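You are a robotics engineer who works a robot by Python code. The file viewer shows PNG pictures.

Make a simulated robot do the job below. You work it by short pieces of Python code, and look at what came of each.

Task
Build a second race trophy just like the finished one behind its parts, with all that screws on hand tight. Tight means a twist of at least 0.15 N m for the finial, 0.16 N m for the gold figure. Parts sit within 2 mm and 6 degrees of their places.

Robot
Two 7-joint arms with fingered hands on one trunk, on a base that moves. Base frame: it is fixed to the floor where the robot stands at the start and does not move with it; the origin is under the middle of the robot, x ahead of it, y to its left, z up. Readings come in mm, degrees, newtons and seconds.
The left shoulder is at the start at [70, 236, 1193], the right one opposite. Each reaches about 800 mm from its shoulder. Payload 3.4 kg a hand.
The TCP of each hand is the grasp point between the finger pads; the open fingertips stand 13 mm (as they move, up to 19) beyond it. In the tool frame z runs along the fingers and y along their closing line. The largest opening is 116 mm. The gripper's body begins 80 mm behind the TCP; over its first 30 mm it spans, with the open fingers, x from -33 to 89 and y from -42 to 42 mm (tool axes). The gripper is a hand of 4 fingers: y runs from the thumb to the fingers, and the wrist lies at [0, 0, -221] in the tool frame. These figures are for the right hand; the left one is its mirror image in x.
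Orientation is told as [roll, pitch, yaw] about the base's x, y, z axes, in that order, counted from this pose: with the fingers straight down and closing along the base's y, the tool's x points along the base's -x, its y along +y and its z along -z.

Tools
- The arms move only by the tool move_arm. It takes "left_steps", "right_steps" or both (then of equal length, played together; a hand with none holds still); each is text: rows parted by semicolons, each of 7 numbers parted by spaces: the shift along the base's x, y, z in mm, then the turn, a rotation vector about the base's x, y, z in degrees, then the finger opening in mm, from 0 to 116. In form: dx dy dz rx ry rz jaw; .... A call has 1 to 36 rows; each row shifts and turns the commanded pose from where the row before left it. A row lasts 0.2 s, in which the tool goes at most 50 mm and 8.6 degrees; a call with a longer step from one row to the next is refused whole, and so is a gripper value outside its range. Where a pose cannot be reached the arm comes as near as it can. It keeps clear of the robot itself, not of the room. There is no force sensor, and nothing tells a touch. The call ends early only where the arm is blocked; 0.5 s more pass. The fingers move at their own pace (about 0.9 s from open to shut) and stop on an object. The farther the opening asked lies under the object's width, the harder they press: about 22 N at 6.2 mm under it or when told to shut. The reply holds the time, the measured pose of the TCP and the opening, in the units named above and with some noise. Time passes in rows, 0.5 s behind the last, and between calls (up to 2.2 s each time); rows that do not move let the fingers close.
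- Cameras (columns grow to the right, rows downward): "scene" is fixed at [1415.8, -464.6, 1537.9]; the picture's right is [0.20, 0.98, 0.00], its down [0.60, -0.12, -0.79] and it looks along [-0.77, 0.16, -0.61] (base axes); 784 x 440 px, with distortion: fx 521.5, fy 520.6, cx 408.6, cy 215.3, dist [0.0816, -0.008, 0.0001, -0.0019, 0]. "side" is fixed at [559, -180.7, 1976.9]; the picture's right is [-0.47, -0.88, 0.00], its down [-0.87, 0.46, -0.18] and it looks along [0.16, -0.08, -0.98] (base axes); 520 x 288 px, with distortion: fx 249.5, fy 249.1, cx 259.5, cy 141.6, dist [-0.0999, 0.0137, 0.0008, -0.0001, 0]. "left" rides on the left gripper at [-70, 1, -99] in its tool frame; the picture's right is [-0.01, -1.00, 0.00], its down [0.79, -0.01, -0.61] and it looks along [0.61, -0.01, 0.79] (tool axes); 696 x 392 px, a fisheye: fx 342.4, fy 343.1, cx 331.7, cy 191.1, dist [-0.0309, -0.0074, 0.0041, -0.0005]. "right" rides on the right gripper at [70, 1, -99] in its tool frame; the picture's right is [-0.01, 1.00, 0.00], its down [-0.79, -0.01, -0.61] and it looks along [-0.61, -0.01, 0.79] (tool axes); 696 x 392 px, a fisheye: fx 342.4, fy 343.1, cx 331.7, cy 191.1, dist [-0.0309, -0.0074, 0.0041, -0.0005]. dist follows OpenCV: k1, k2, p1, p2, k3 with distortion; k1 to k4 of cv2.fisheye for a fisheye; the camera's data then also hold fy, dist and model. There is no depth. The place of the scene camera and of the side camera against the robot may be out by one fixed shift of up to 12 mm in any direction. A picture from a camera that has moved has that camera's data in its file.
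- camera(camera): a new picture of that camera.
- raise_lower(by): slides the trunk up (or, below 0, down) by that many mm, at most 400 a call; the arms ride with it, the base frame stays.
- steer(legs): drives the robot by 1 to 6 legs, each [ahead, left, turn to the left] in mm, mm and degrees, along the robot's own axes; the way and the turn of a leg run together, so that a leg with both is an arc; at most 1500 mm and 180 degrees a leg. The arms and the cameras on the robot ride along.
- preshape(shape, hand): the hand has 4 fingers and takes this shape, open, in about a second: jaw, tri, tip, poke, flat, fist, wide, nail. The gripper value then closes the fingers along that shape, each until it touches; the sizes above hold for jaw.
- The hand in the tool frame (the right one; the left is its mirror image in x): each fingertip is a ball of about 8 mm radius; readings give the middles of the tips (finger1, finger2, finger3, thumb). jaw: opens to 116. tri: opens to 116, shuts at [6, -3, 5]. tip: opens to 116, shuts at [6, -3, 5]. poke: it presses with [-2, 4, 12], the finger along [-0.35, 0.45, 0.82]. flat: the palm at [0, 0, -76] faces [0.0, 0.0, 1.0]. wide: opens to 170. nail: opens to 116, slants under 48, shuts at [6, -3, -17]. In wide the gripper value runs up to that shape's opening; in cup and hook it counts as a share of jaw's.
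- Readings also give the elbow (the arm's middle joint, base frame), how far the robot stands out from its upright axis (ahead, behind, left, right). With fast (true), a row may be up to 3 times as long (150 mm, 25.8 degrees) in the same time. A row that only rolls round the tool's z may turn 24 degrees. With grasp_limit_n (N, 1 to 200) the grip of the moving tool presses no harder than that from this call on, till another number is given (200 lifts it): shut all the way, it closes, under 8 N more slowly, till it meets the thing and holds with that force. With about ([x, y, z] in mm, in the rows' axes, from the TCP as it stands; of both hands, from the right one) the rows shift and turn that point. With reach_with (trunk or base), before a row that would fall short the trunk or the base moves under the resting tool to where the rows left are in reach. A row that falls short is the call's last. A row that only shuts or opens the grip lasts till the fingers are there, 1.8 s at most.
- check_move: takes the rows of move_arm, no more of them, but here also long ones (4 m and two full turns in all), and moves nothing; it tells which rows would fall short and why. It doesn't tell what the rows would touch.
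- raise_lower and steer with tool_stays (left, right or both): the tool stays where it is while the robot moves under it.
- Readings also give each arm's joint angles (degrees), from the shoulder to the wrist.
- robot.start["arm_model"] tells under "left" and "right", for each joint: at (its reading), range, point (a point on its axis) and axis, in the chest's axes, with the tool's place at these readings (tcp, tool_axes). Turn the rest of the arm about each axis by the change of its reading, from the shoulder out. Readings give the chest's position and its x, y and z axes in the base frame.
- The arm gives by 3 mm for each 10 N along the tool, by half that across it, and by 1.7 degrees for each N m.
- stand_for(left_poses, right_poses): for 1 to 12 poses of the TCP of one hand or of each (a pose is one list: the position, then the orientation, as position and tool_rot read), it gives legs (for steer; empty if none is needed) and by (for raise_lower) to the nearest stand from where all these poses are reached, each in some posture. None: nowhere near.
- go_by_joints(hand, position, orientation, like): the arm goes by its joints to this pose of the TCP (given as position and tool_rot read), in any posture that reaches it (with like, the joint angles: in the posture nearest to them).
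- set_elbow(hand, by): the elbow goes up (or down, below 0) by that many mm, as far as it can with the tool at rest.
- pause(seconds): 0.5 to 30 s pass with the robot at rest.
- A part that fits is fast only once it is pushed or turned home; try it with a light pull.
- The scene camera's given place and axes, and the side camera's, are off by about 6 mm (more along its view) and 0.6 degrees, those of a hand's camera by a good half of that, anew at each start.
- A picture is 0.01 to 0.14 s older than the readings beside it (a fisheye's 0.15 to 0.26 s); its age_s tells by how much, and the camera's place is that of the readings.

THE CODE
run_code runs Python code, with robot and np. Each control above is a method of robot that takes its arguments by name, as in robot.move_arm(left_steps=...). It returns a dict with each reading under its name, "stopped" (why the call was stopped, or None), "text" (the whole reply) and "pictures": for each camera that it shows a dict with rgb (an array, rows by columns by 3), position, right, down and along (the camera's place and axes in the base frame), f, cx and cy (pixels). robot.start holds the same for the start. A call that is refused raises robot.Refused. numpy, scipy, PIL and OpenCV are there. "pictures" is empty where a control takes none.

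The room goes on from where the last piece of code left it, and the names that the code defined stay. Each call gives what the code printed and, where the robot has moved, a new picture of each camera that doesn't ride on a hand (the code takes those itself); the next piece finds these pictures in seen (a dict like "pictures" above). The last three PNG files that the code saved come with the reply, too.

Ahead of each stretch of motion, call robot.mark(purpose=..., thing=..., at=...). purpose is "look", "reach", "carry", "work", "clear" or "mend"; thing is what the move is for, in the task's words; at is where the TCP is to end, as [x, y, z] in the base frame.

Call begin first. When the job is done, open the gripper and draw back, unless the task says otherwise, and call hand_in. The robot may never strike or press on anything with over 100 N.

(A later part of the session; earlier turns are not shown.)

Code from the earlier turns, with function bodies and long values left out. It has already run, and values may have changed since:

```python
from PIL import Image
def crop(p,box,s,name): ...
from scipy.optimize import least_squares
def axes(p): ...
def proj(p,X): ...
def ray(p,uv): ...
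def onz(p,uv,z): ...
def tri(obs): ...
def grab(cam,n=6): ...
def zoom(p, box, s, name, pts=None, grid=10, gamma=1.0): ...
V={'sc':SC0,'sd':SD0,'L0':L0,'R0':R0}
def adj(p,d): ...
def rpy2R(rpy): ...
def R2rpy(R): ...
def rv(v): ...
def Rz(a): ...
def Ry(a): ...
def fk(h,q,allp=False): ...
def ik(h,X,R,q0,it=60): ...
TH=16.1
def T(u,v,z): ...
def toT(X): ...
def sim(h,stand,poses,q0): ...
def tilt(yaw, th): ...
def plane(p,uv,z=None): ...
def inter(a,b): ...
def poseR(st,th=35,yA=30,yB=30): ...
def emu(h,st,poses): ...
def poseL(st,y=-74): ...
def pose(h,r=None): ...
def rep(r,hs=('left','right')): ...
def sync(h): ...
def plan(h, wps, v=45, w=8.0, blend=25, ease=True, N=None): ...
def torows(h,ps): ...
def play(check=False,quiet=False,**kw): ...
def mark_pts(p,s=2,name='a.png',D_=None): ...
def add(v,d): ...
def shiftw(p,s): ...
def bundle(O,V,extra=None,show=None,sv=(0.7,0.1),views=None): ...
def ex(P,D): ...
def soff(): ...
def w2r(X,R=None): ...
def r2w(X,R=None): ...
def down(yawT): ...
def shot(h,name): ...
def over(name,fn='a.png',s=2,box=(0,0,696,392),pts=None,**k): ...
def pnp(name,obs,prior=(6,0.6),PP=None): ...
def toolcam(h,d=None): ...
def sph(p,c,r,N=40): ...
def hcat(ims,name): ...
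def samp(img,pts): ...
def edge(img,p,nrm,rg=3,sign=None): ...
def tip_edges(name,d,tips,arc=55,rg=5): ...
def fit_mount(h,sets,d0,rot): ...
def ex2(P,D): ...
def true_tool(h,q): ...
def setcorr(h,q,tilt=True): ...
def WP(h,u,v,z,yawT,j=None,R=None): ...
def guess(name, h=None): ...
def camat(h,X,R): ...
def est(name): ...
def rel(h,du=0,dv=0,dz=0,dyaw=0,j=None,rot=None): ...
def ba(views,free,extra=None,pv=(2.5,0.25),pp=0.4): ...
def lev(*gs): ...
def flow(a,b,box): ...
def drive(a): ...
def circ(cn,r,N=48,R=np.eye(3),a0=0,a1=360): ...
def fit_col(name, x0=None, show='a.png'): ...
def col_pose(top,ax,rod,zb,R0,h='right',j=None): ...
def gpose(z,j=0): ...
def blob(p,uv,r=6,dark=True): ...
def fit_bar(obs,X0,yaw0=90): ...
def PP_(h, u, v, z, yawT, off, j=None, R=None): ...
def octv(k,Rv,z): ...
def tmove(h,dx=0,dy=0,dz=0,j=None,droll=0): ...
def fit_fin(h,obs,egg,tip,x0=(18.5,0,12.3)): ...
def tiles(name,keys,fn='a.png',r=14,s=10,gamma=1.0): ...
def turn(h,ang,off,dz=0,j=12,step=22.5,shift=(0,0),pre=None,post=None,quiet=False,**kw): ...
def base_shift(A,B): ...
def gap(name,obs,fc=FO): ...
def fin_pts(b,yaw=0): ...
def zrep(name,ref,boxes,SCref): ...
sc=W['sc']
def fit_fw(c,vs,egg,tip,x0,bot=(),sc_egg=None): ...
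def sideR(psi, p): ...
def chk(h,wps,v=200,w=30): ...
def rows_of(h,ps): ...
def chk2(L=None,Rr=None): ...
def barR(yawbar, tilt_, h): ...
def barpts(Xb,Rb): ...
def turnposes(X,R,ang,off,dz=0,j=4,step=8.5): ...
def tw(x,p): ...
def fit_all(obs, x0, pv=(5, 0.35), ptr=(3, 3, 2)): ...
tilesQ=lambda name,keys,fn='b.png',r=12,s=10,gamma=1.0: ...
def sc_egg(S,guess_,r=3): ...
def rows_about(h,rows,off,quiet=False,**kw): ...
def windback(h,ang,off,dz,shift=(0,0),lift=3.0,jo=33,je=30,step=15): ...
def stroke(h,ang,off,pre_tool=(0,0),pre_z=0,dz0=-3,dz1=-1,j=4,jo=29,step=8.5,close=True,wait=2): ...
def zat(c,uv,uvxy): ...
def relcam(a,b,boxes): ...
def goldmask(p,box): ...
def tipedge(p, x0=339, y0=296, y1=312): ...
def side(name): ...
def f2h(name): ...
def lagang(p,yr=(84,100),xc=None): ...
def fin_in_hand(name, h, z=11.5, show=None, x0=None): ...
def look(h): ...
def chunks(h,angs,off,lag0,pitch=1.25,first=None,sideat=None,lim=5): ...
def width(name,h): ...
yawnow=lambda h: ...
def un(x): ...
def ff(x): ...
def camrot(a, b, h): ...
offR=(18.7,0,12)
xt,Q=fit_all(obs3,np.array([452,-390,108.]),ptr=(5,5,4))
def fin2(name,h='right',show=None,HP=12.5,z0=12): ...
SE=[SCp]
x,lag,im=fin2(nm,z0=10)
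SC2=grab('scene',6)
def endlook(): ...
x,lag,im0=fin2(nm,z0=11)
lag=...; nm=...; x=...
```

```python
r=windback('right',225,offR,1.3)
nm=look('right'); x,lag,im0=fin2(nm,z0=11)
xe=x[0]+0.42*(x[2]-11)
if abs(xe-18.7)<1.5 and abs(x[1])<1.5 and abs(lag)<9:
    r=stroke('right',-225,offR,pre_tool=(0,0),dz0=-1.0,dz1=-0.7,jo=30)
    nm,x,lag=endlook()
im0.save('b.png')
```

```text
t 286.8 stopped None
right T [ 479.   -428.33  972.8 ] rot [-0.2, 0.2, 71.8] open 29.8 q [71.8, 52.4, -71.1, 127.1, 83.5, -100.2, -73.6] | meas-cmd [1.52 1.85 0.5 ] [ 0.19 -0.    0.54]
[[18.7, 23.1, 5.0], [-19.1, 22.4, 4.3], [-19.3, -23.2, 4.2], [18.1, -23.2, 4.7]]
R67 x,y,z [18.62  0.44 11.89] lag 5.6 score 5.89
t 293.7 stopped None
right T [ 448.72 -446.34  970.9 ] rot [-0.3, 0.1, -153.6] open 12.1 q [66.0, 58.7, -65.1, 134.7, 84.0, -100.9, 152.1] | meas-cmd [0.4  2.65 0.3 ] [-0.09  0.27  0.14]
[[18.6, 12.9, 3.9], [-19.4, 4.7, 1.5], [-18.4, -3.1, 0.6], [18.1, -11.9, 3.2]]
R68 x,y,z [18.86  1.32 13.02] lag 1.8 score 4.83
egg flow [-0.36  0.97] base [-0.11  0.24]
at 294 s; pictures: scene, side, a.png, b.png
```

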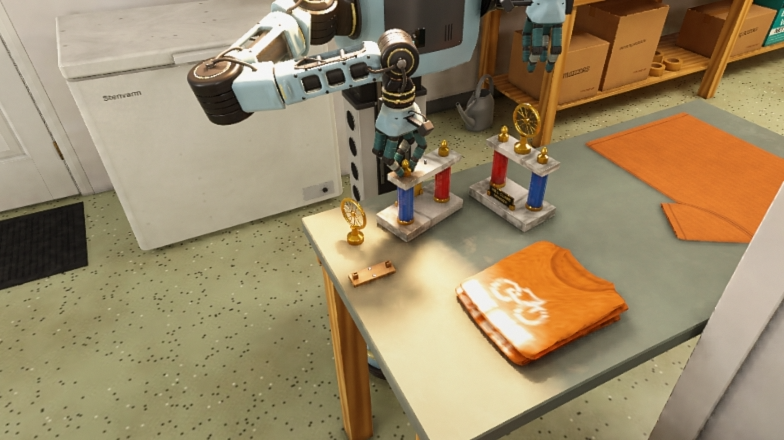

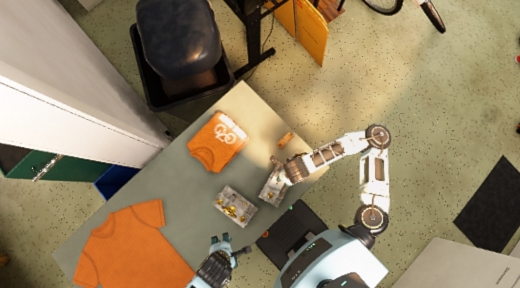

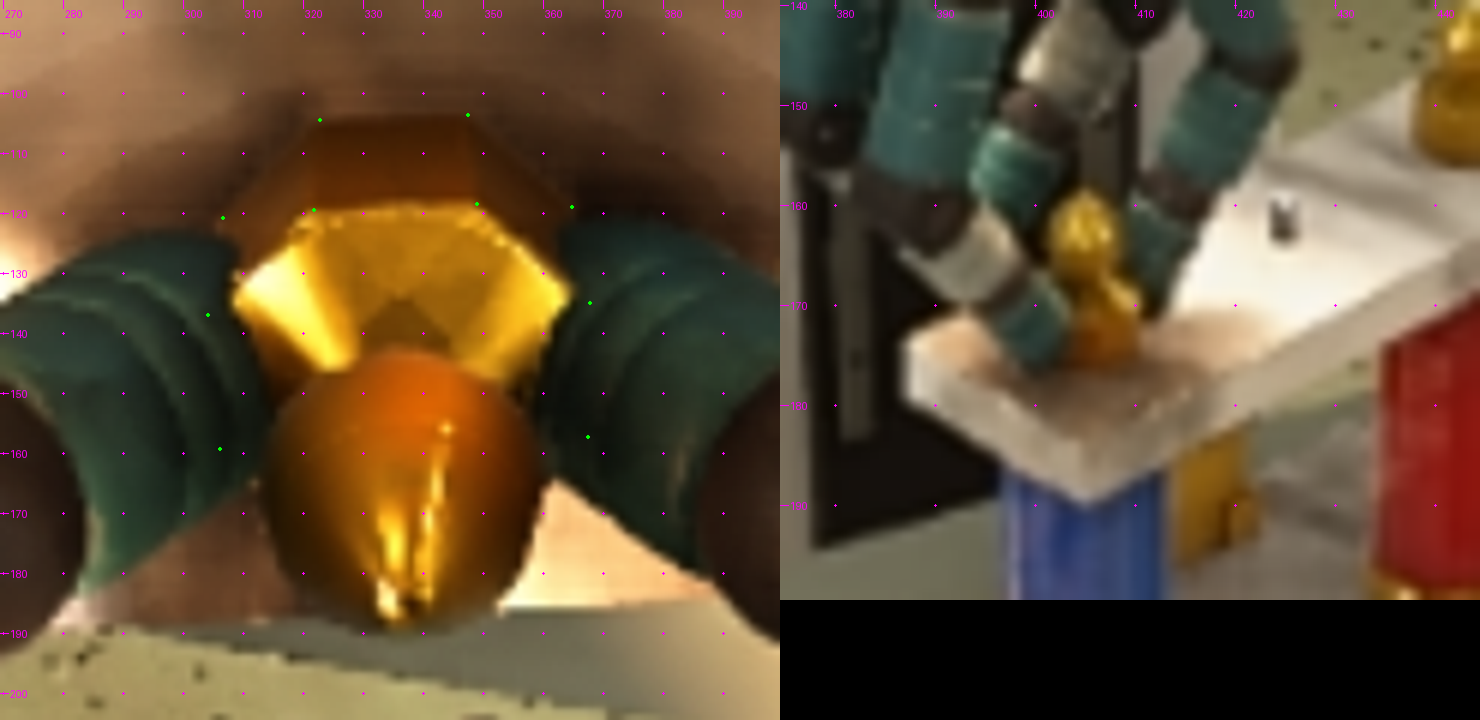

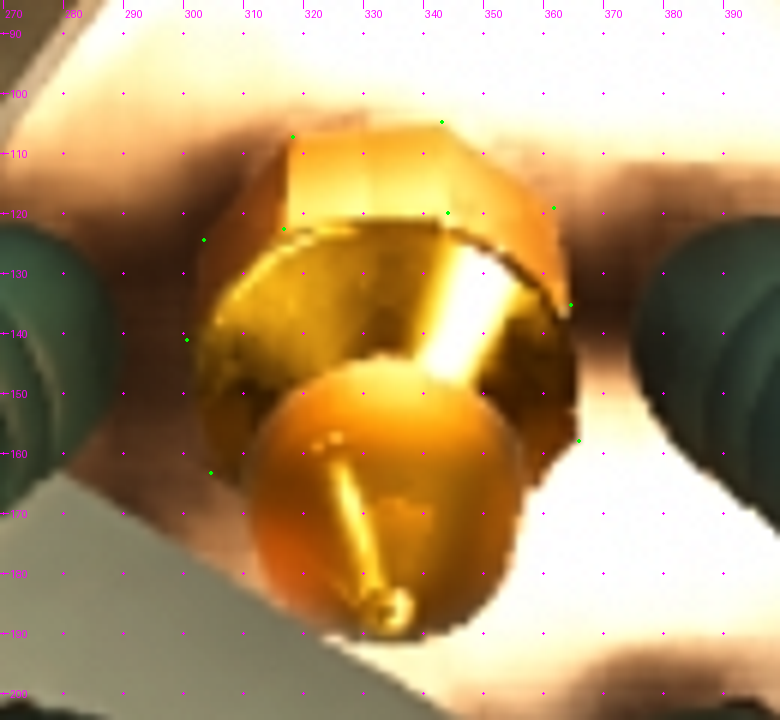

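```python
def chunks2(angs,first,lag0,lim=5.5):
    ims=[];tot=0
    for i,a in enumerate(angs):
        kw=dict(first,close=True) if (i==0 and first is not None) else dict(close=False,dz0=0)
        stroke('right',-a,offR,dz1=-1.1*a/360,**kw); tot+=a
        nm=look('right'); x,lag,im=fin2(nm,z0=12); ims.append(im.resize((390,360))); xe=x[0]+0.42*(x[2]-12)
        if lag-lag0>lim or lag<-8 or abs(xe-18.7)>2.2: print('STOP after',tot); break
        lag0=lag
    hcat(ims,'a.png'); return nm,tot,lag
r=windback('right',225,offR,-0.3)
nm=look('right'); x,lag,im0=fin2(nm,z0=11); im0.save('b.png')
xe=x[0]+0.42*(x[2]-11); zm=toT(pose('right')[0])[2]; print(xe,zm)
```

```text
t 297.9 stopped None
right T [ 476.04 -427.79  971.5 ] rot [-0.2, -0.1, 72.1] open 29.9 q [70.8, 52.3, -70.0, 127.2, 83.1, -100.6, -74.0] | meas-cmd [-1.44  2.39  1.2 ] [ 0.48 -0.09  0.84]
[[19.3, 22.0, 5.0], [-19.2, 23.4, 4.7], [-19.0, -23.6, 4.5], [17.8, -22.6, 5.5]]
R69 x,y,z [18.12 -0.1  10.79] lag 1.9 score 6.24
18.0316645801622 971.5
at 298 s; pictures: scene, side, b.png
```

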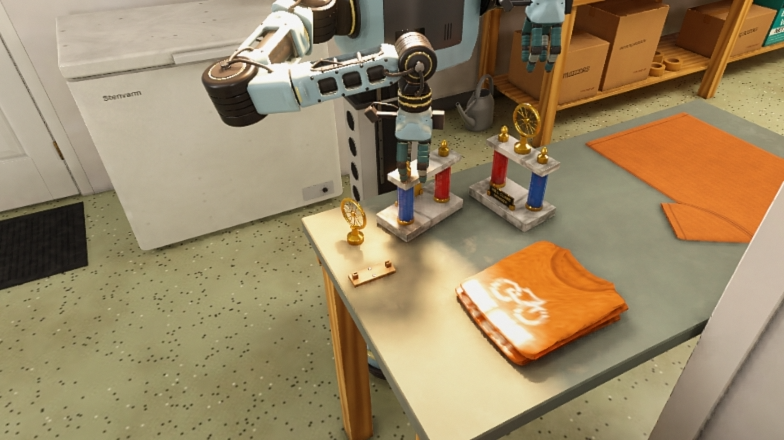

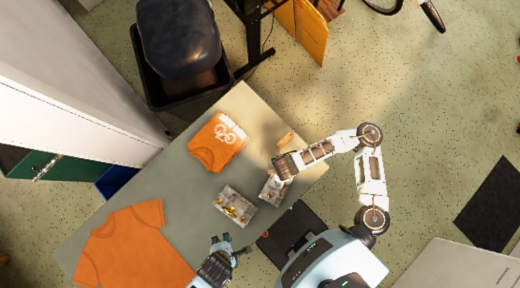

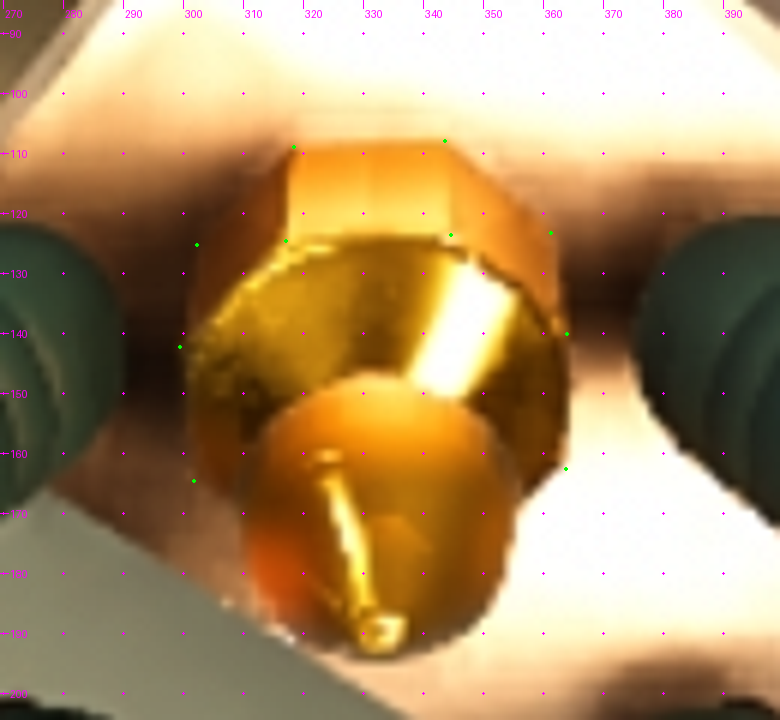

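```python
over(nm,'a.png',s=2,pts=list(Q.values()))
tilesQ(nm,['c--','c-+','b-+','c++','B2','B1','scr','scr2','st','tab2'],'b.png')
```

```text
at 298 s; pictures: a.png, b.png
```

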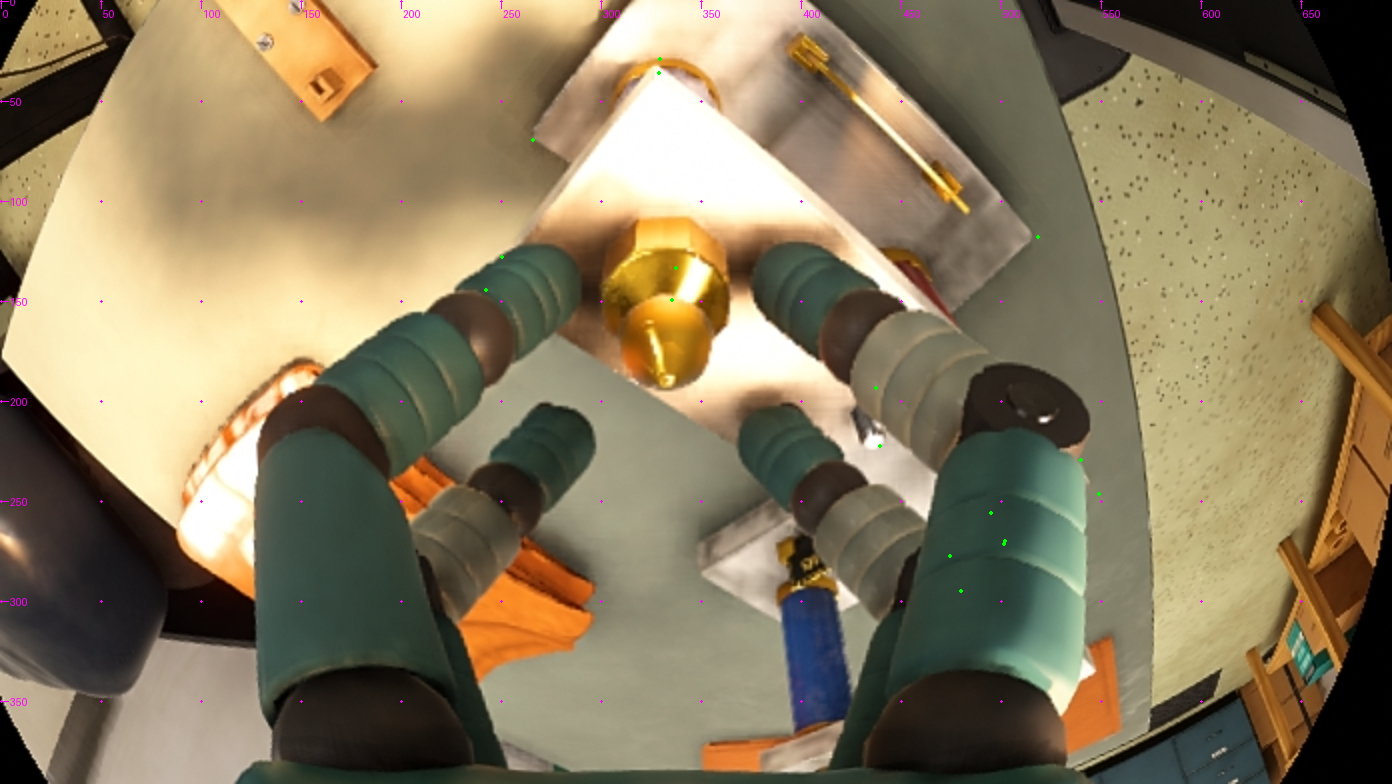

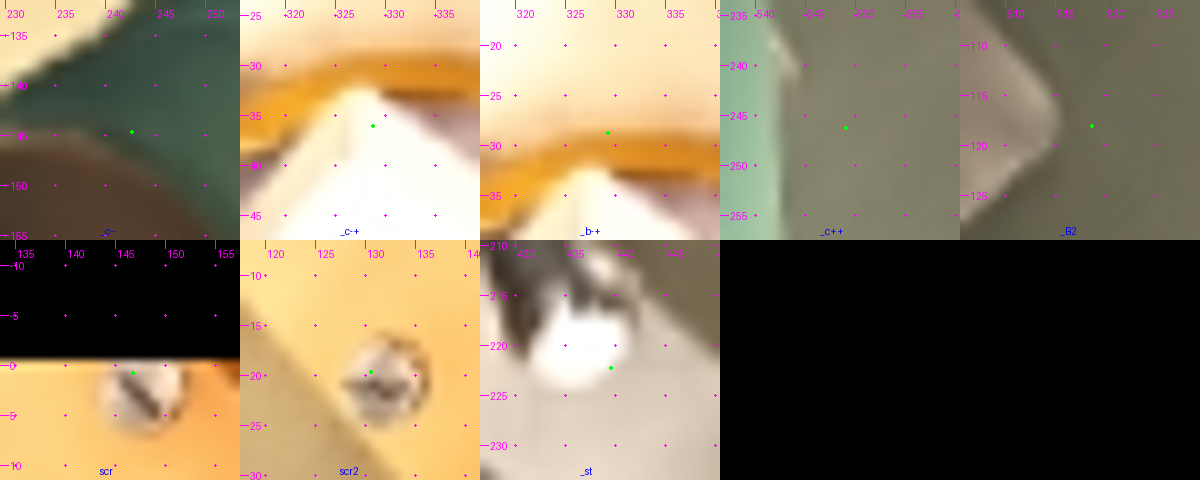

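```python
nm,tot,lag=chunks2([75,75,75],dict(pre_tool=(0,0),pre_z=-0.4,dz0=-1.0,jo=30),lag)
SE.append(grab('scene',8)); b=(flow(SE[0],SE[-1],(398,228,416,244))+flow(SE[0],SE[-1],(452,192,468,212)))/2
print('egg flow',flow(SE[0],SE[-1],(401,155,410,165)).round(2),'base',b.round(2))
```

```text
t 301.5 stopped None
right T [ 485.11 -449.35  970.9 ] rot [0.1, 0.2, -3.5] open 18.2 q [69.6, 55.9, -67.8, 126.4, 83.9, -100.6, -3.0] | meas-cmd [0.63 2.6  2.22] [ 0.35 -0.2   0.24]
[[19.2, 17.8, 4.0], [-18.2, 8.1, 3.2], [-19.1, -6.8, 3.2], [18.3, -16.6, 2.3]]
R70 x,y,z [17.82  0.05 11.58] lag 1.6 score 6.07
t 303.8 stopped None
right T [ 465.47 -459.71  971.4 ] rot [0.0, 0.5, -78.6] open 18.4 q [66.0, 60.3, -64.7, 131.2, 83.9, -100.2, 72.1] | meas-cmd [0.2  4.63 2.95] [ 0.17 -0.23  0.14]
[[19.2, 17.8, 4.0], [-18.2, 8.1, 3.2], [-19.1, -6.8, 3.2], [18.3, -16.6, 2.3]]
R71 x,y,z [17.53  0.11 12.37] lag 2.5 score 5.92
t 306.0 stopped None
right T [ 449.63 -446.81  970.8 ] rot [0.1, 0.3, -153.4] open 18.3 q [65.0, 58.4, -64.2, 134.6, 83.2, -101.7, 151.8] | meas-cmd [1.3  2.18 2.58] [-0.36 -0.09  0.34]
[[19.5, 16.2, 3.6], [-19.2, 9.7, 2.9], [-20.0, -6.6, 2.7], [18.3, -16.6, 2.3]]
R72 x,y,z [18.89 -0.36 11.89] lag 2.9 score 5.83
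egg flow [0.08 0.97] base [-0.05  0.24]
at 306 s; pictures: scene, side, a.png
```

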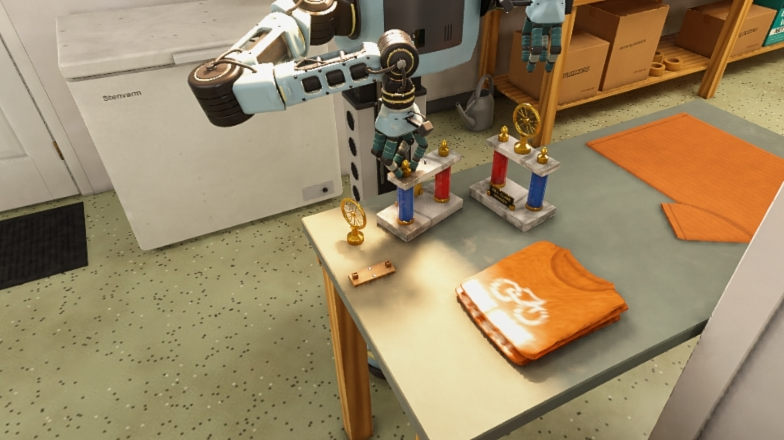

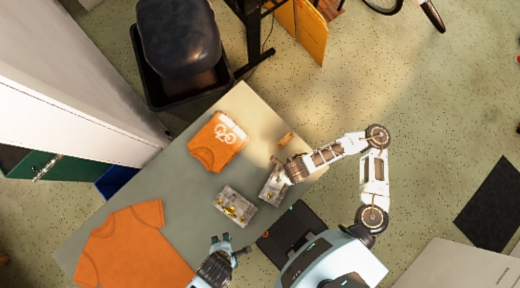

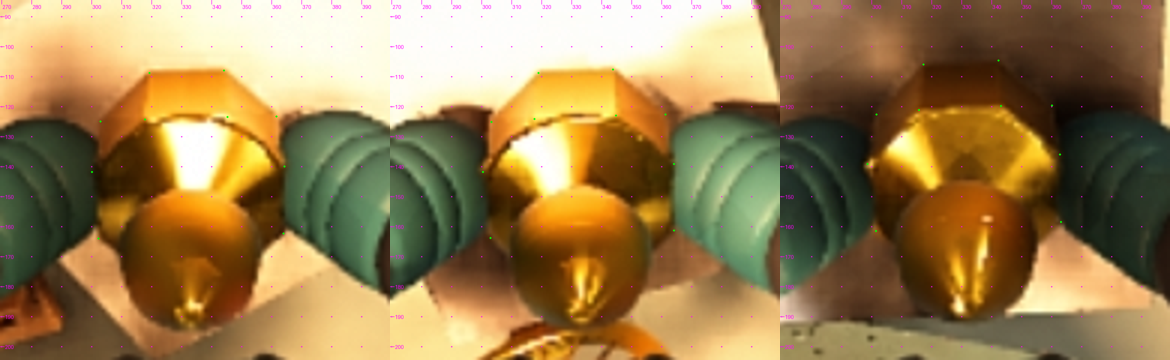

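```python
ims=[zoom(s,(395,152,417,182),12,None,grid=5) for s in SE]
hcat(ims,'a.png')
for s in SE:
    a=s['rgb'].astype(float); col=(a[150:170,404:407,0]-a[150:170,404:407,2]).mean(1)
    print(np.round(col[4:14]))
```

```text
[ 19.  19.  24.  41.  75. 111. 138. 151. 150. 142.]
[ 20.  18.  22.  33.  62.  98. 126. 139. 137. 127.]
[ 14.  14.  15.  25.  50.  88. 123. 142. 144. 134.]
[ 21.  20.  21.  30.  52.  85. 117. 139. 148. 144.]
[ 19.  18.  18.  23.  39.  71. 107. 135. 148. 146.]
[ 19.  18.  16.  18.  29.  59. 101. 136. 153. 156.]
at 306 s; pictures: a.png
```

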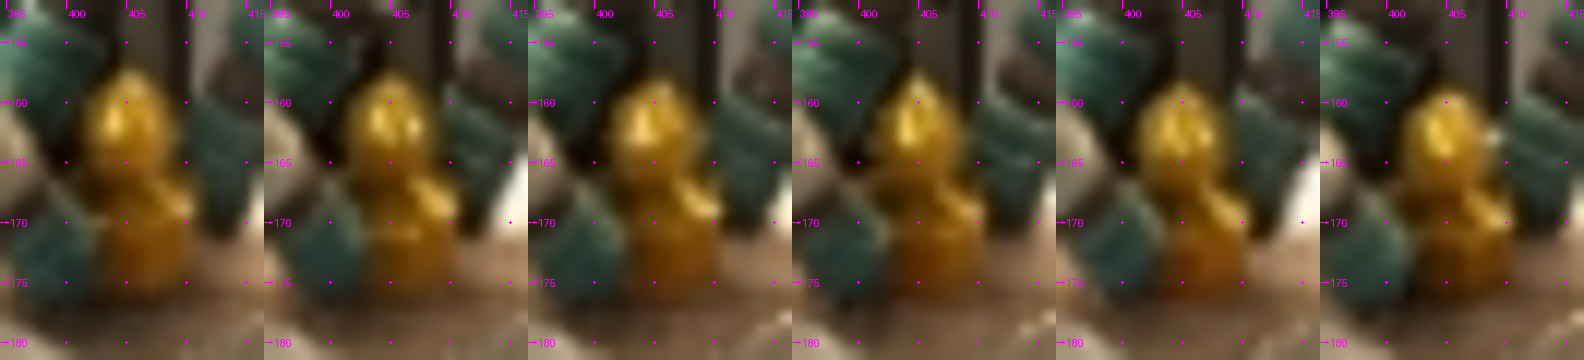

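```python
r=windback('right',225,offR,1.6)
nm=look('right'); x,lag,im0=fin2(nm,z0=11); im0.save('b.png')
xe=x[0]+0.42*(x[2]-12); zm=toT(pose('right')[0])[2]; print(xe,zm)
```

```text
t 310.3 stopped None
right T [ 478.   -428.57  971.2 ] rot [0.1, 0.2, 71.9] open 28.7 q [71.0, 52.2, -70.4, 126.9, 83.2, -100.4, -74.0] | meas-cmd [0.52 1.62 1.38] [0.29 0.28 0.64]
[[18.7, 22.0, 5.0], [-18.5, 22.5, 4.0], [-18.4, -21.7, 5.2], [18.5, -23.5, 5.4]]
R73 x,y,z [18.79 -0.1  11.58] lag 0.6 score 6.31
18.617027741856766 971.2
at 310 s; pictures: scene, side, b.png
```

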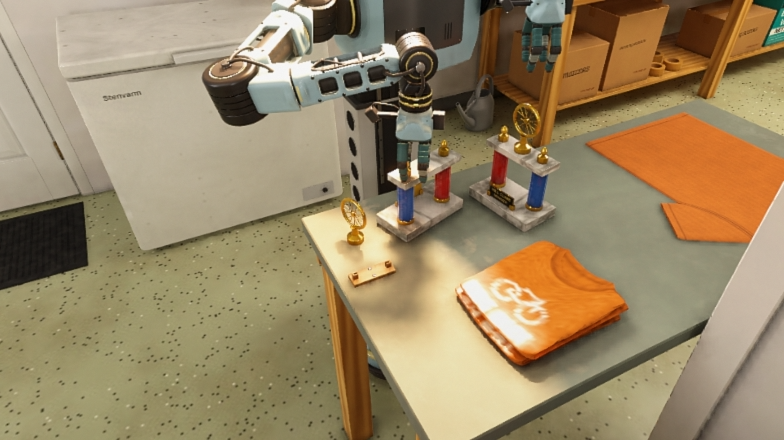

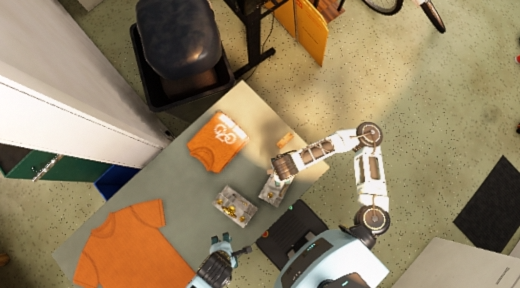

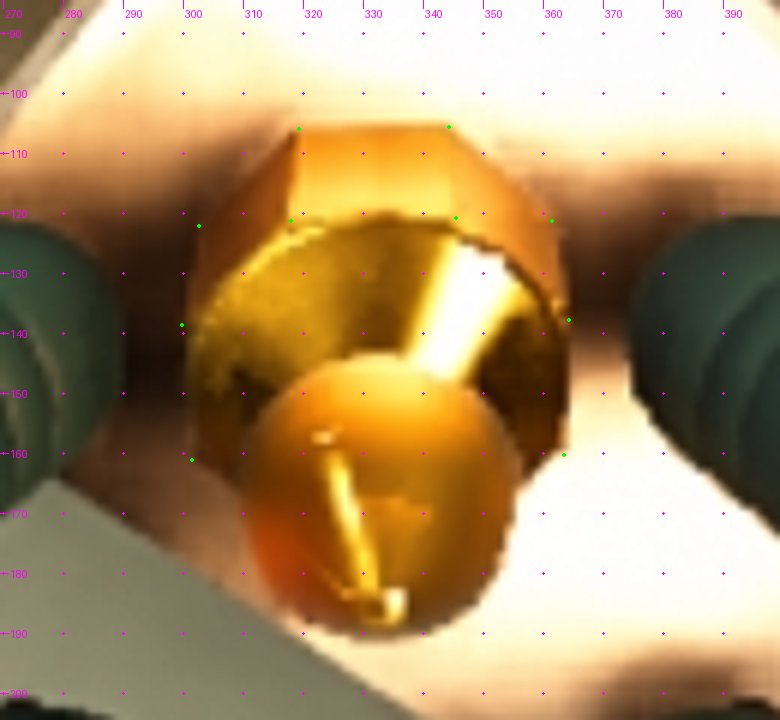

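```python
nm,tot,lag=chunks2([68,51,42.5,34,29.5],dict(pre_tool=(0,0),pre_z=-0.4,dz0=-1.0,jo=30),lag+1)
print(tot,yawnow('right'))
S_=grab('scene',6); print('base',flow(SE[0],S_,(398,228,416,244)),flow(SE[0],S_,(452,192,468,212)))
```

```text
t 313.3 stopped None
right T [ 484.89 -446.89  970.1 ] rot [0.2, 0.4, 3.9] open 19.5 q [70.2, 55.3, -68.5, 125.8, 84.2, -100.5, -10.1] | meas-cmd [-0.23  2.86  1.89] [0.46 0.05 0.64]
[[19.1, 16.7, 3.6], [-19.0, 7.3, 1.2], [-18.9, -7.0, 1.0], [17.5, -17.5, 3.8]]
R74 x,y,z [17.35 -0.04 14.31] lag 2.2 score 6.01
t 315.1 stopped None
right T [ 476.62 -460.02  969.9 ] rot [-0.3, 0.3, -47.3] open 13.9 q [68.8, 58.9, -67.1, 128.5, 84.7, -100.2, 40.0] | meas-cmd [1.5  2.44 1.85] [-0.09 -0.03  0.44]
[[19.3, 13.0, 3.6], [-19.3, 8.0, 2.0], [-17.8, 0.9, -3.1], [18.2, -12.1, 2.5]]
R75 x,y,z [17.78  0.28 15.06] lag 5.5 score 4.69
t 316.6 stopped None
right T [ 462.19 -462.41  971.4 ] rot [-0.1, 0.3, -89.8] open 13.3 q [66.5, 60.7, -64.9, 132.0, 84.4, -100.5, 84.0] | meas-cmd [0.63 1.26 3.48] [-0.08 -0.16  0.44]
[[19.3, 11.9, 4.2], [-19.1, 6.6, 2.2], [-17.8, 0.9, -3.1], [18.2, -12.1, 2.5]]
R76 x,y,z [18.62  0.35 13.79] lag 7.3 score 4.93
t 318.0 stopped None
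right T [ 453.56 -454.82  969.9 ] rot [0.0, 0.3, -123.5] open 13.4 q [66.6, 60.4, -65.3, 134.0, 84.4, -100.4, 120.0] | meas-cmd [1.19 2.84 2.08] [-0.21 -0.17  0.74]
[[19.2, 12.6, 3.9], [-17.8, 7.8, 3.3], [-17.8, 0.9, -3.1], [18.2, -12.1, 2.5]]
R77 x,y,z [18.57  0.18 13.84] lag 8.0 score 4.62
t 319.3 stopped None
right T [ 448.86 -445.86  970.3 ] rot [-0.1, 0.2, -153.0] open 13.4 q [65.6, 58.4, -64.5, 134.6, 83.8, -101.6, 151.7] | meas-cmd [0.54 3.13 2.57] [-0.22  0.09  0.74]
[[19.2, 12.6, 3.9], [-17.8, 7.8, 3.3], [-19.0, 0.7, -1.9], [18.2, -12.1, 2.5]]
R78 x,y,z [19.12  0.34 12.91] lag 9.6 score 5.02
225.0 -169.8396036807708
base [-0.36  0.02] [-0.05  0.18]
at 319 s; pictures: scene, side, a.png
```

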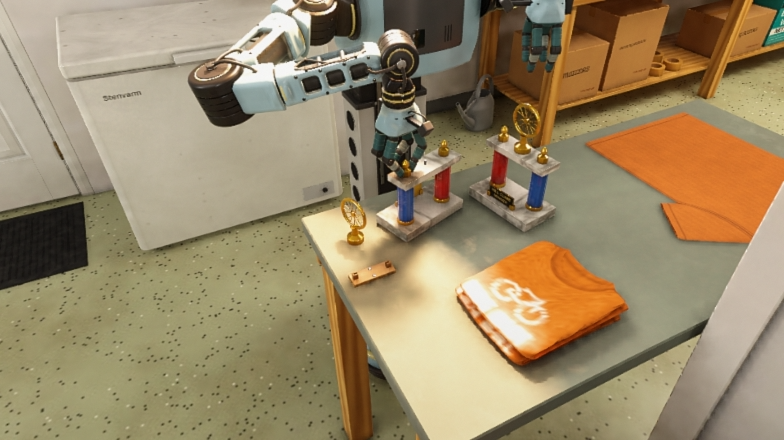

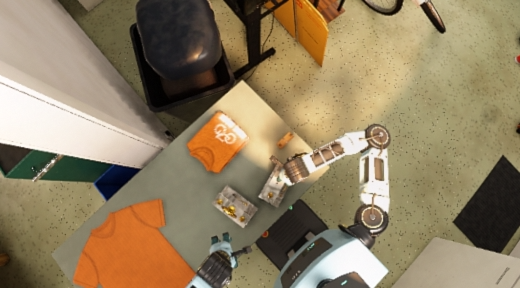

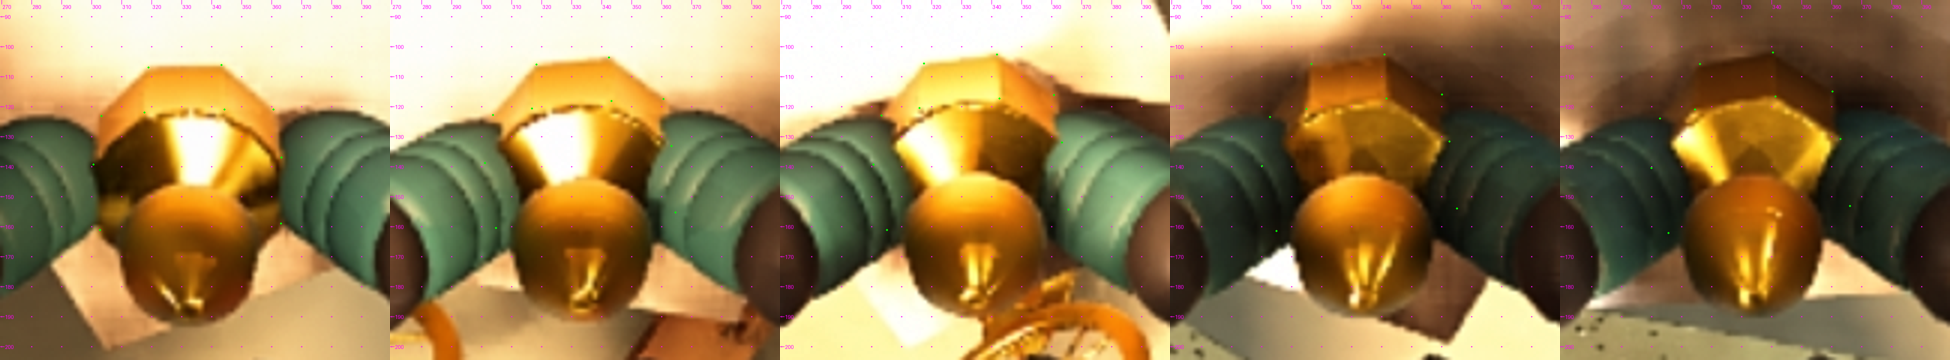

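```python
r=windback('right',189,offR,1.4)
nm=look('right'); x,lag,im0=fin2(nm,z0=12); im0.save('b.png')
xe=x[0]+0.42*(x[2]-13); zm=toT(pose('right')[0])[2]; print(xe,zm,yawnow('right'))
```

```text
t 323.1 stopped None
right T [ 483.71 -435.83  972.3 ] rot [-0.3, -0.1, 35.8] open 31.1 q [70.1, 53.2, -68.6, 126.1, 83.0, -101.2, -40.1] | meas-cmd [-0.81  3.58  3.17] [ 0.25 -0.42  0.54]
[[19.4, 23.5, 4.2], [-19.3, 23.3, 4.4], [-19.5, -23.3, 4.6], [17.5, -23.1, 4.0]]
R79 x,y,z [18.76 -0.21 12.7 ] lag -2.1 score 5.97
18.639210210083345 972.3 19.16039631922927
at 323 s; pictures: scene, side, b.png
```

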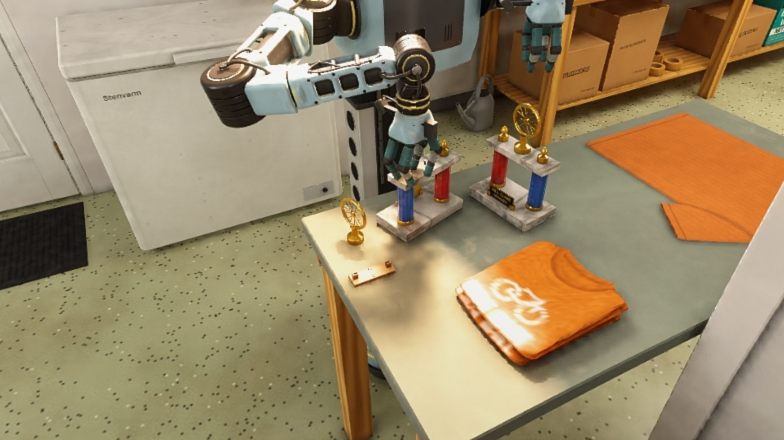

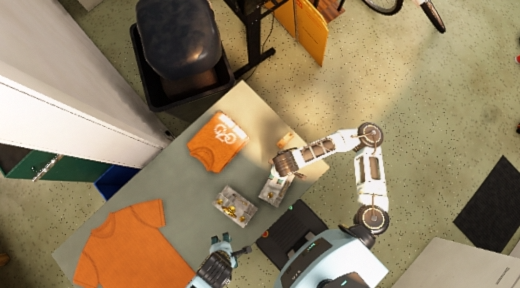

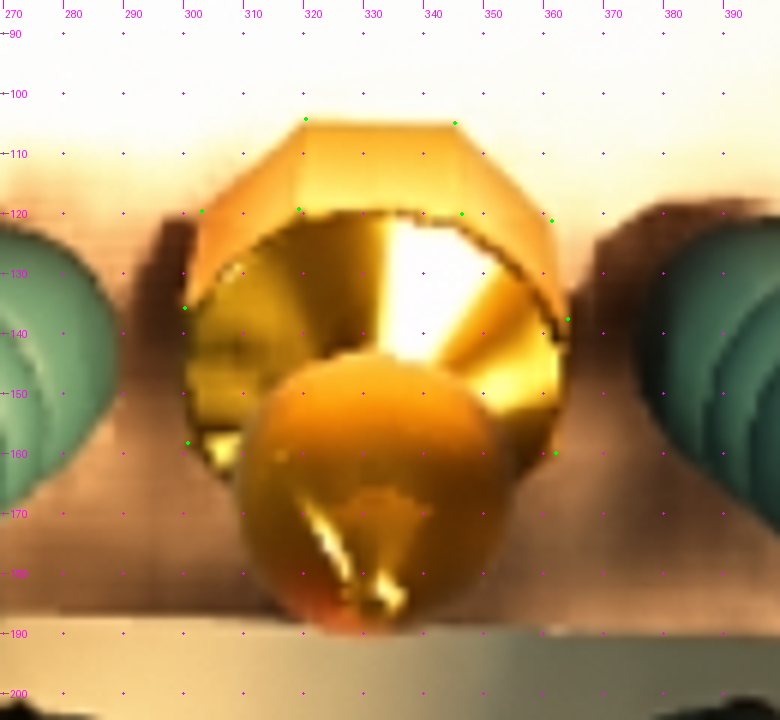

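```python
def twist(ang,step=4.0,close=False,dz=0,off=offR,wait=4):
    N=int(np.ceil(abs(ang)/step-1e-6)); rows=[]
    if close: rows+=[(0,0,0,0,0,0,0)]*wait
    rows+=[(0,0,dz/N,0,0,-ang/N,0)]*N
    return rows_about('right',rows,off)
r=twist(20,step=5,close=True,dz=-0.5,wait=3)
nm=look('right'); x,lag,im=fin2(nm,z0=12.5); im.save('a.png')
```

```text
t 325.7 stopped None
right T [ 486.08 -442.03  971.9 ] rot [-0.4, 0.2, 15.8] open 7.4 q [70.4, 54.2, -69.0, 125.8, 83.5, -101.0, -21.1] | meas-cmd [0.51 3.82 3.27] [-0.09 -0.21  0.54]
[[19.4, 11.4, 4.4], [-19.1, -2.7, 0.0], [-19.8, -6.2, 6.5], [17.8, -13.1, 2.4]]
R80 x,y,z [17.83 -0.46 13.48] lag 12.7 score 4.8
at 326 s; pictures: scene, side, a.png
```

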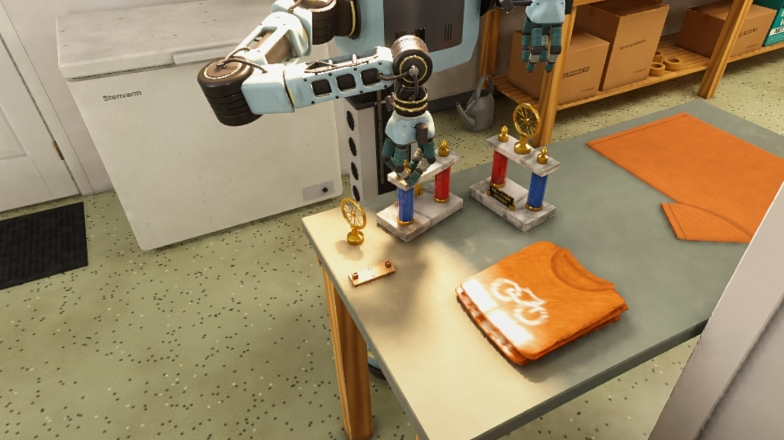

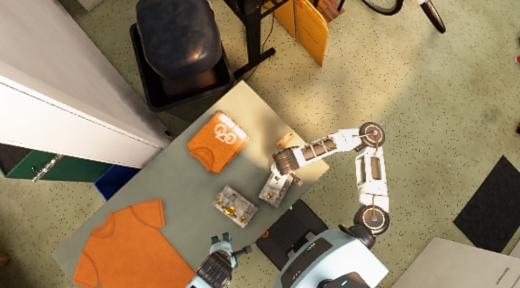

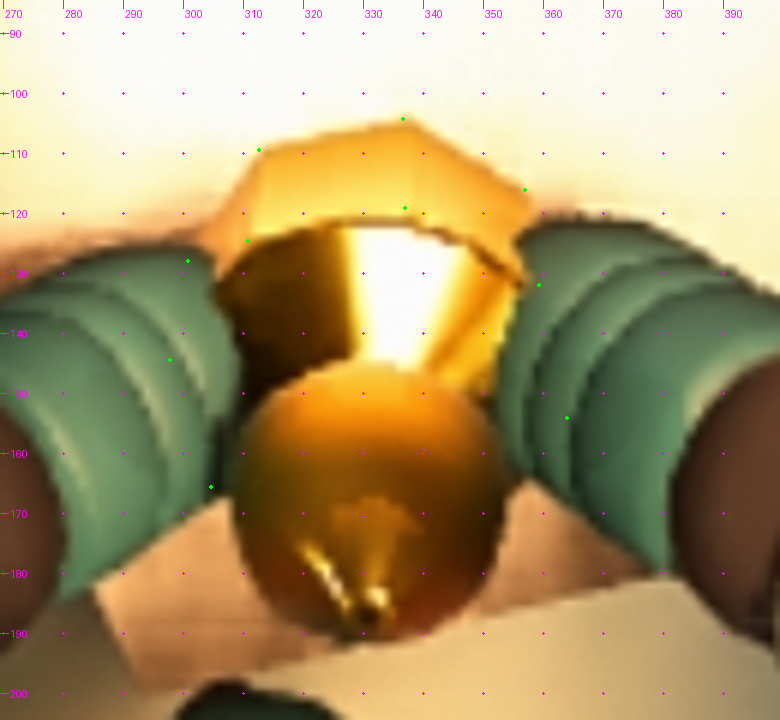

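```python
Ls=[k for k in V if k.startswith('L') and k[1:].isdigit()][-12:]
for k in Ls: print(k,V[k].get('tips'))
ims=[zoom(V[k],(260,70,390,190),3,None) for k in Ls]
o=Image.new('RGB',(390*4,360*3))
for i,im in enumerate(ims): o.paste(im,(390*(i%4),360*(i//4)))
o.save('a.png'); Image.fromarray(V[nm]['rgb']).save('b.png')
```

```text
L48 [[-18.9, 24.0, 4.5], [18.6, 22.5, 4.9], [19.0, -21.4, 4.9], [-18.9, -22.8, 5.4]]
L49 [[-18.9, 24.0, 4.5], [18.5, 23.3, 4.9], [19.2, -23.2, 5.2], [-18.9, -22.8, 5.4]]
L50 [[-18.9, 24.0, 4.5], [19.1, 21.7, 4.6], [19.2, -23.2, 5.2], [-18.9, -22.8, 5.4]]
L51 [[-19.0, 13.4, 3.1], [19.1, -0.5, -0.8], [18.5, -7.7, 3.3], [-18.8, -11.1, 2.8]]
L52 [[-19.6, 22.3, 4.5], [19.4, 21.3, 4.3], [18.6, -22.2, 4.4], [-17.8, -21.5, 4.6]]
L53 [[-18.8, 17.7, 5.8], [19.7, 6.5, 5.1], [19.0, -6.8, 5.4], [-18.8, -15.1, 6.1]]
L54 [[-19.5, 18.3, 5.8], [18.2, 15.1, 8.9], [18.2, 5.3, -2.8], [-17.9, -13.9, 4.9]]
L55 [[-19.0, 22.7, 4.2], [18.8, 23.5, 4.8], [19.2, -24.6, 3.4], [-19.0, -23.4, 3.2]]
L56 [[-19.3, 16.4, 3.0], [18.6, 7.4, 0.1], [19.4, -7.9, 0.4], [-17.8, -16.7, 2.9]]
L57 [[-18.6, 13.5, 2.0], [18.8, -1.0, -3.8], [18.5, -8.5, 2.2], [-19.1, -12.7, 2.1]]
L58 [[-18.6, 13.5, 2.0], [18.8, -1.0, -3.8], [18.5, -8.5, 2.2], [-20.2, -13.6, 0.9]]
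L59 [[-18.6, 17.4, 1.0], [18.8, 8.8, 0.3], [18.7, -8.4, -0.9], [-17.3, -18.0, 2.1]]
at 326 s; pictures: a.png, b.png
```

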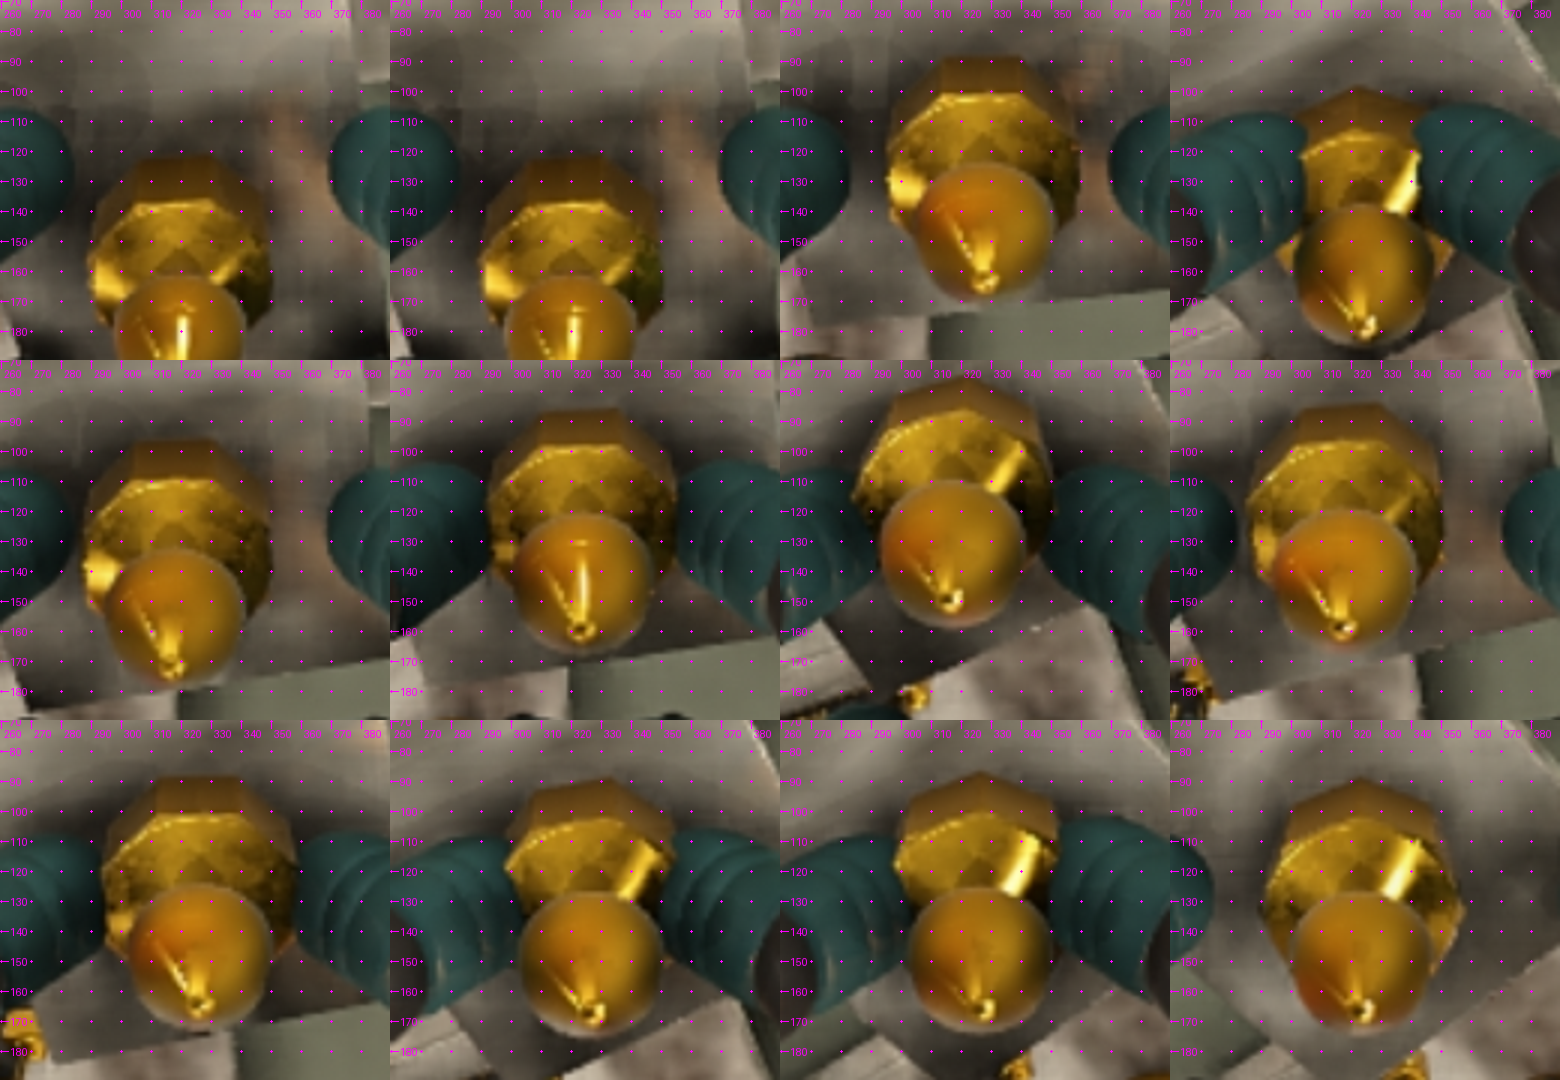

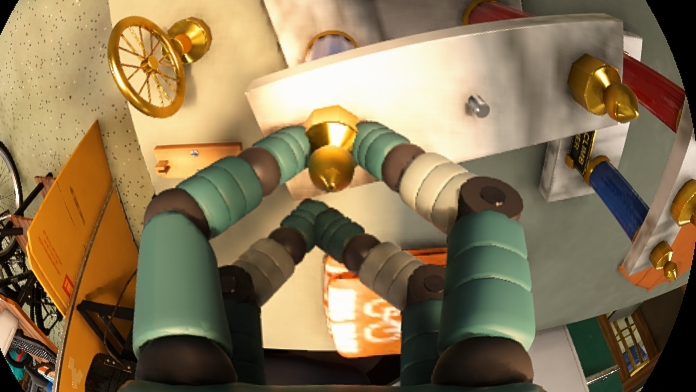

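```python
n1=nm
r=twist(11,step=4)
nm=look('right'); x,lag,im=fin2(nm,z0=13); im.save('a.png'); n2=nm
S_=grab('scene',6); print('base',flow(SE[0],S_,(398,228,416,244)),flow(SE[0],S_,(452,192,468,212)))
```

```text
t 326.9 stopped None
right T [ 484.8  -447.18  971.3 ] rot [-0.1, 0.1, 5.1] open 8.4 q [69.7, 55.0, -68.2, 126.0, 83.5, -100.9, -11.1] | meas-cmd [-0.38  2.25  2.67] [ 0.18 -0.27  0.84]
[[18.7, 9.8, 3.4], [-19.5, -2.0, -0.6], [-19.8, -6.2, 6.5], [17.4, -14.7, 2.9]]
R81 x,y,z [18.06 -1.79 14.09] lag 8.6 score 4.82
base [-1.95  0.13] [0.89 1.87]
at 327 s; pictures: scene, side, a.png
```

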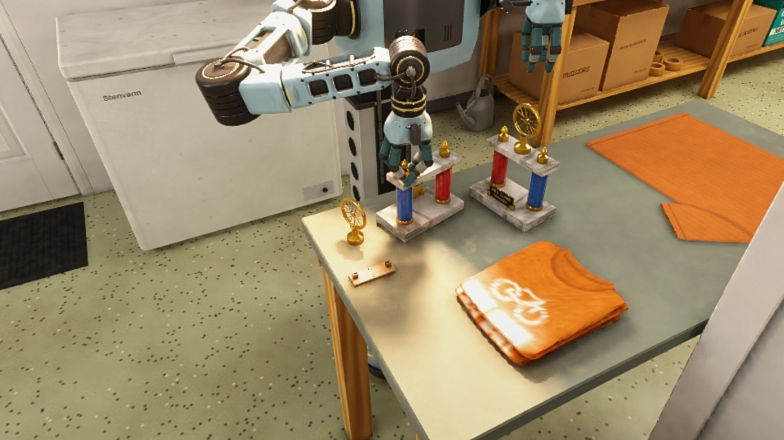

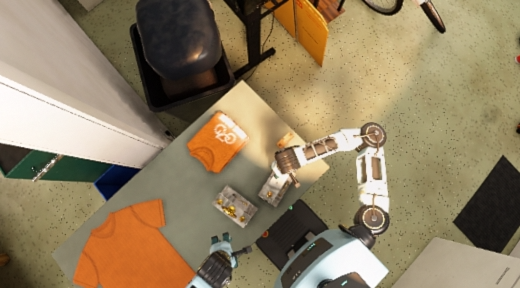

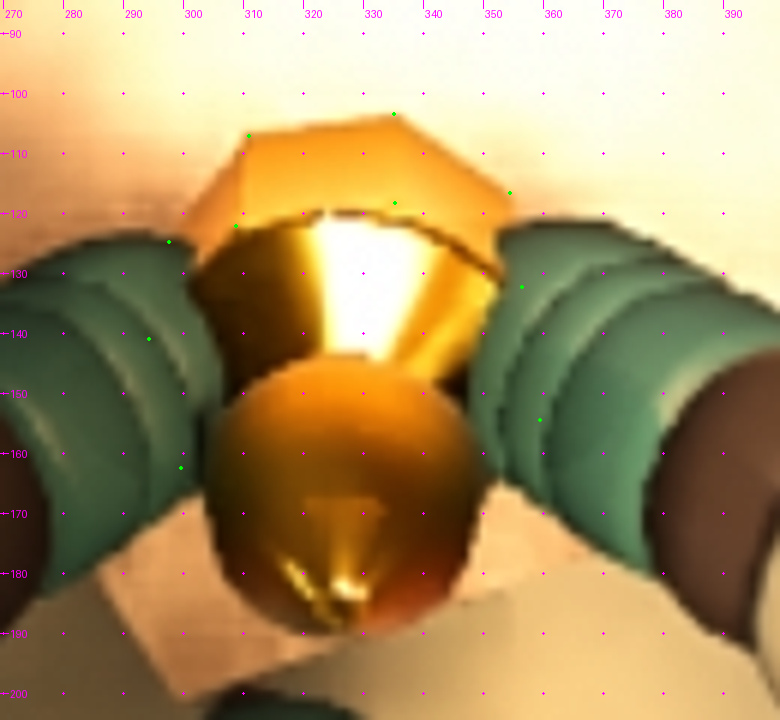

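```python
Image.fromarray(V[nm]['rgb']).resize((1392,784),Image.BICUBIC).save('a.png')
hcat([zoom(SE[0],(365,140,470,250),7,None),zoom(S_,(365,140,470,250),7,None)],'b.png')
def trmove(Sa,Sb,Q):
    A=[];B=[]
    for k in ('B1','B4','B3'):
        uv=proj(sc,Q[k])[0]; bx=(int(uv[0])-7,int(uv[1])-4,int(uv[0])+8,int(uv[1])+12); d=flow(Sa,Sb,bx)
        a=toT(onz(sc,uv,838)); b=toT(onz(sc,uv+d,838)); A.append(a[:2]);B.append(b[:2]); print(k,d.round(2),(b-a)[:2].round(2))
    A=np.array(A);B=np.array(B); c0=np.array([452.6,-389.9])
    f=lambda x:((A-c0)@Rz(x[2])[:2,:2].T+c0+x[:2]-B).ravel(); s=least_squares(f,[0,0,0]); print('shift,rot',s.x.round(2),s.fun.round(2)); return s.x
mv=trmove(SE[0],S_,Q)
```

```text
B1 [-0.41 -0.8 ] [-2.98  0.4 ]
B4 [-2.16  0.09] [-1.81 -4.05]
B3 [0.97 2.13] [ 7.79 -2.38]
shift,rot [ 2.29 -1.64 -3.15] [-0.06  0.1   0.23 -0.51 -0.17  0.4 ]
at 327 s; pictures: a.png, b.png
```

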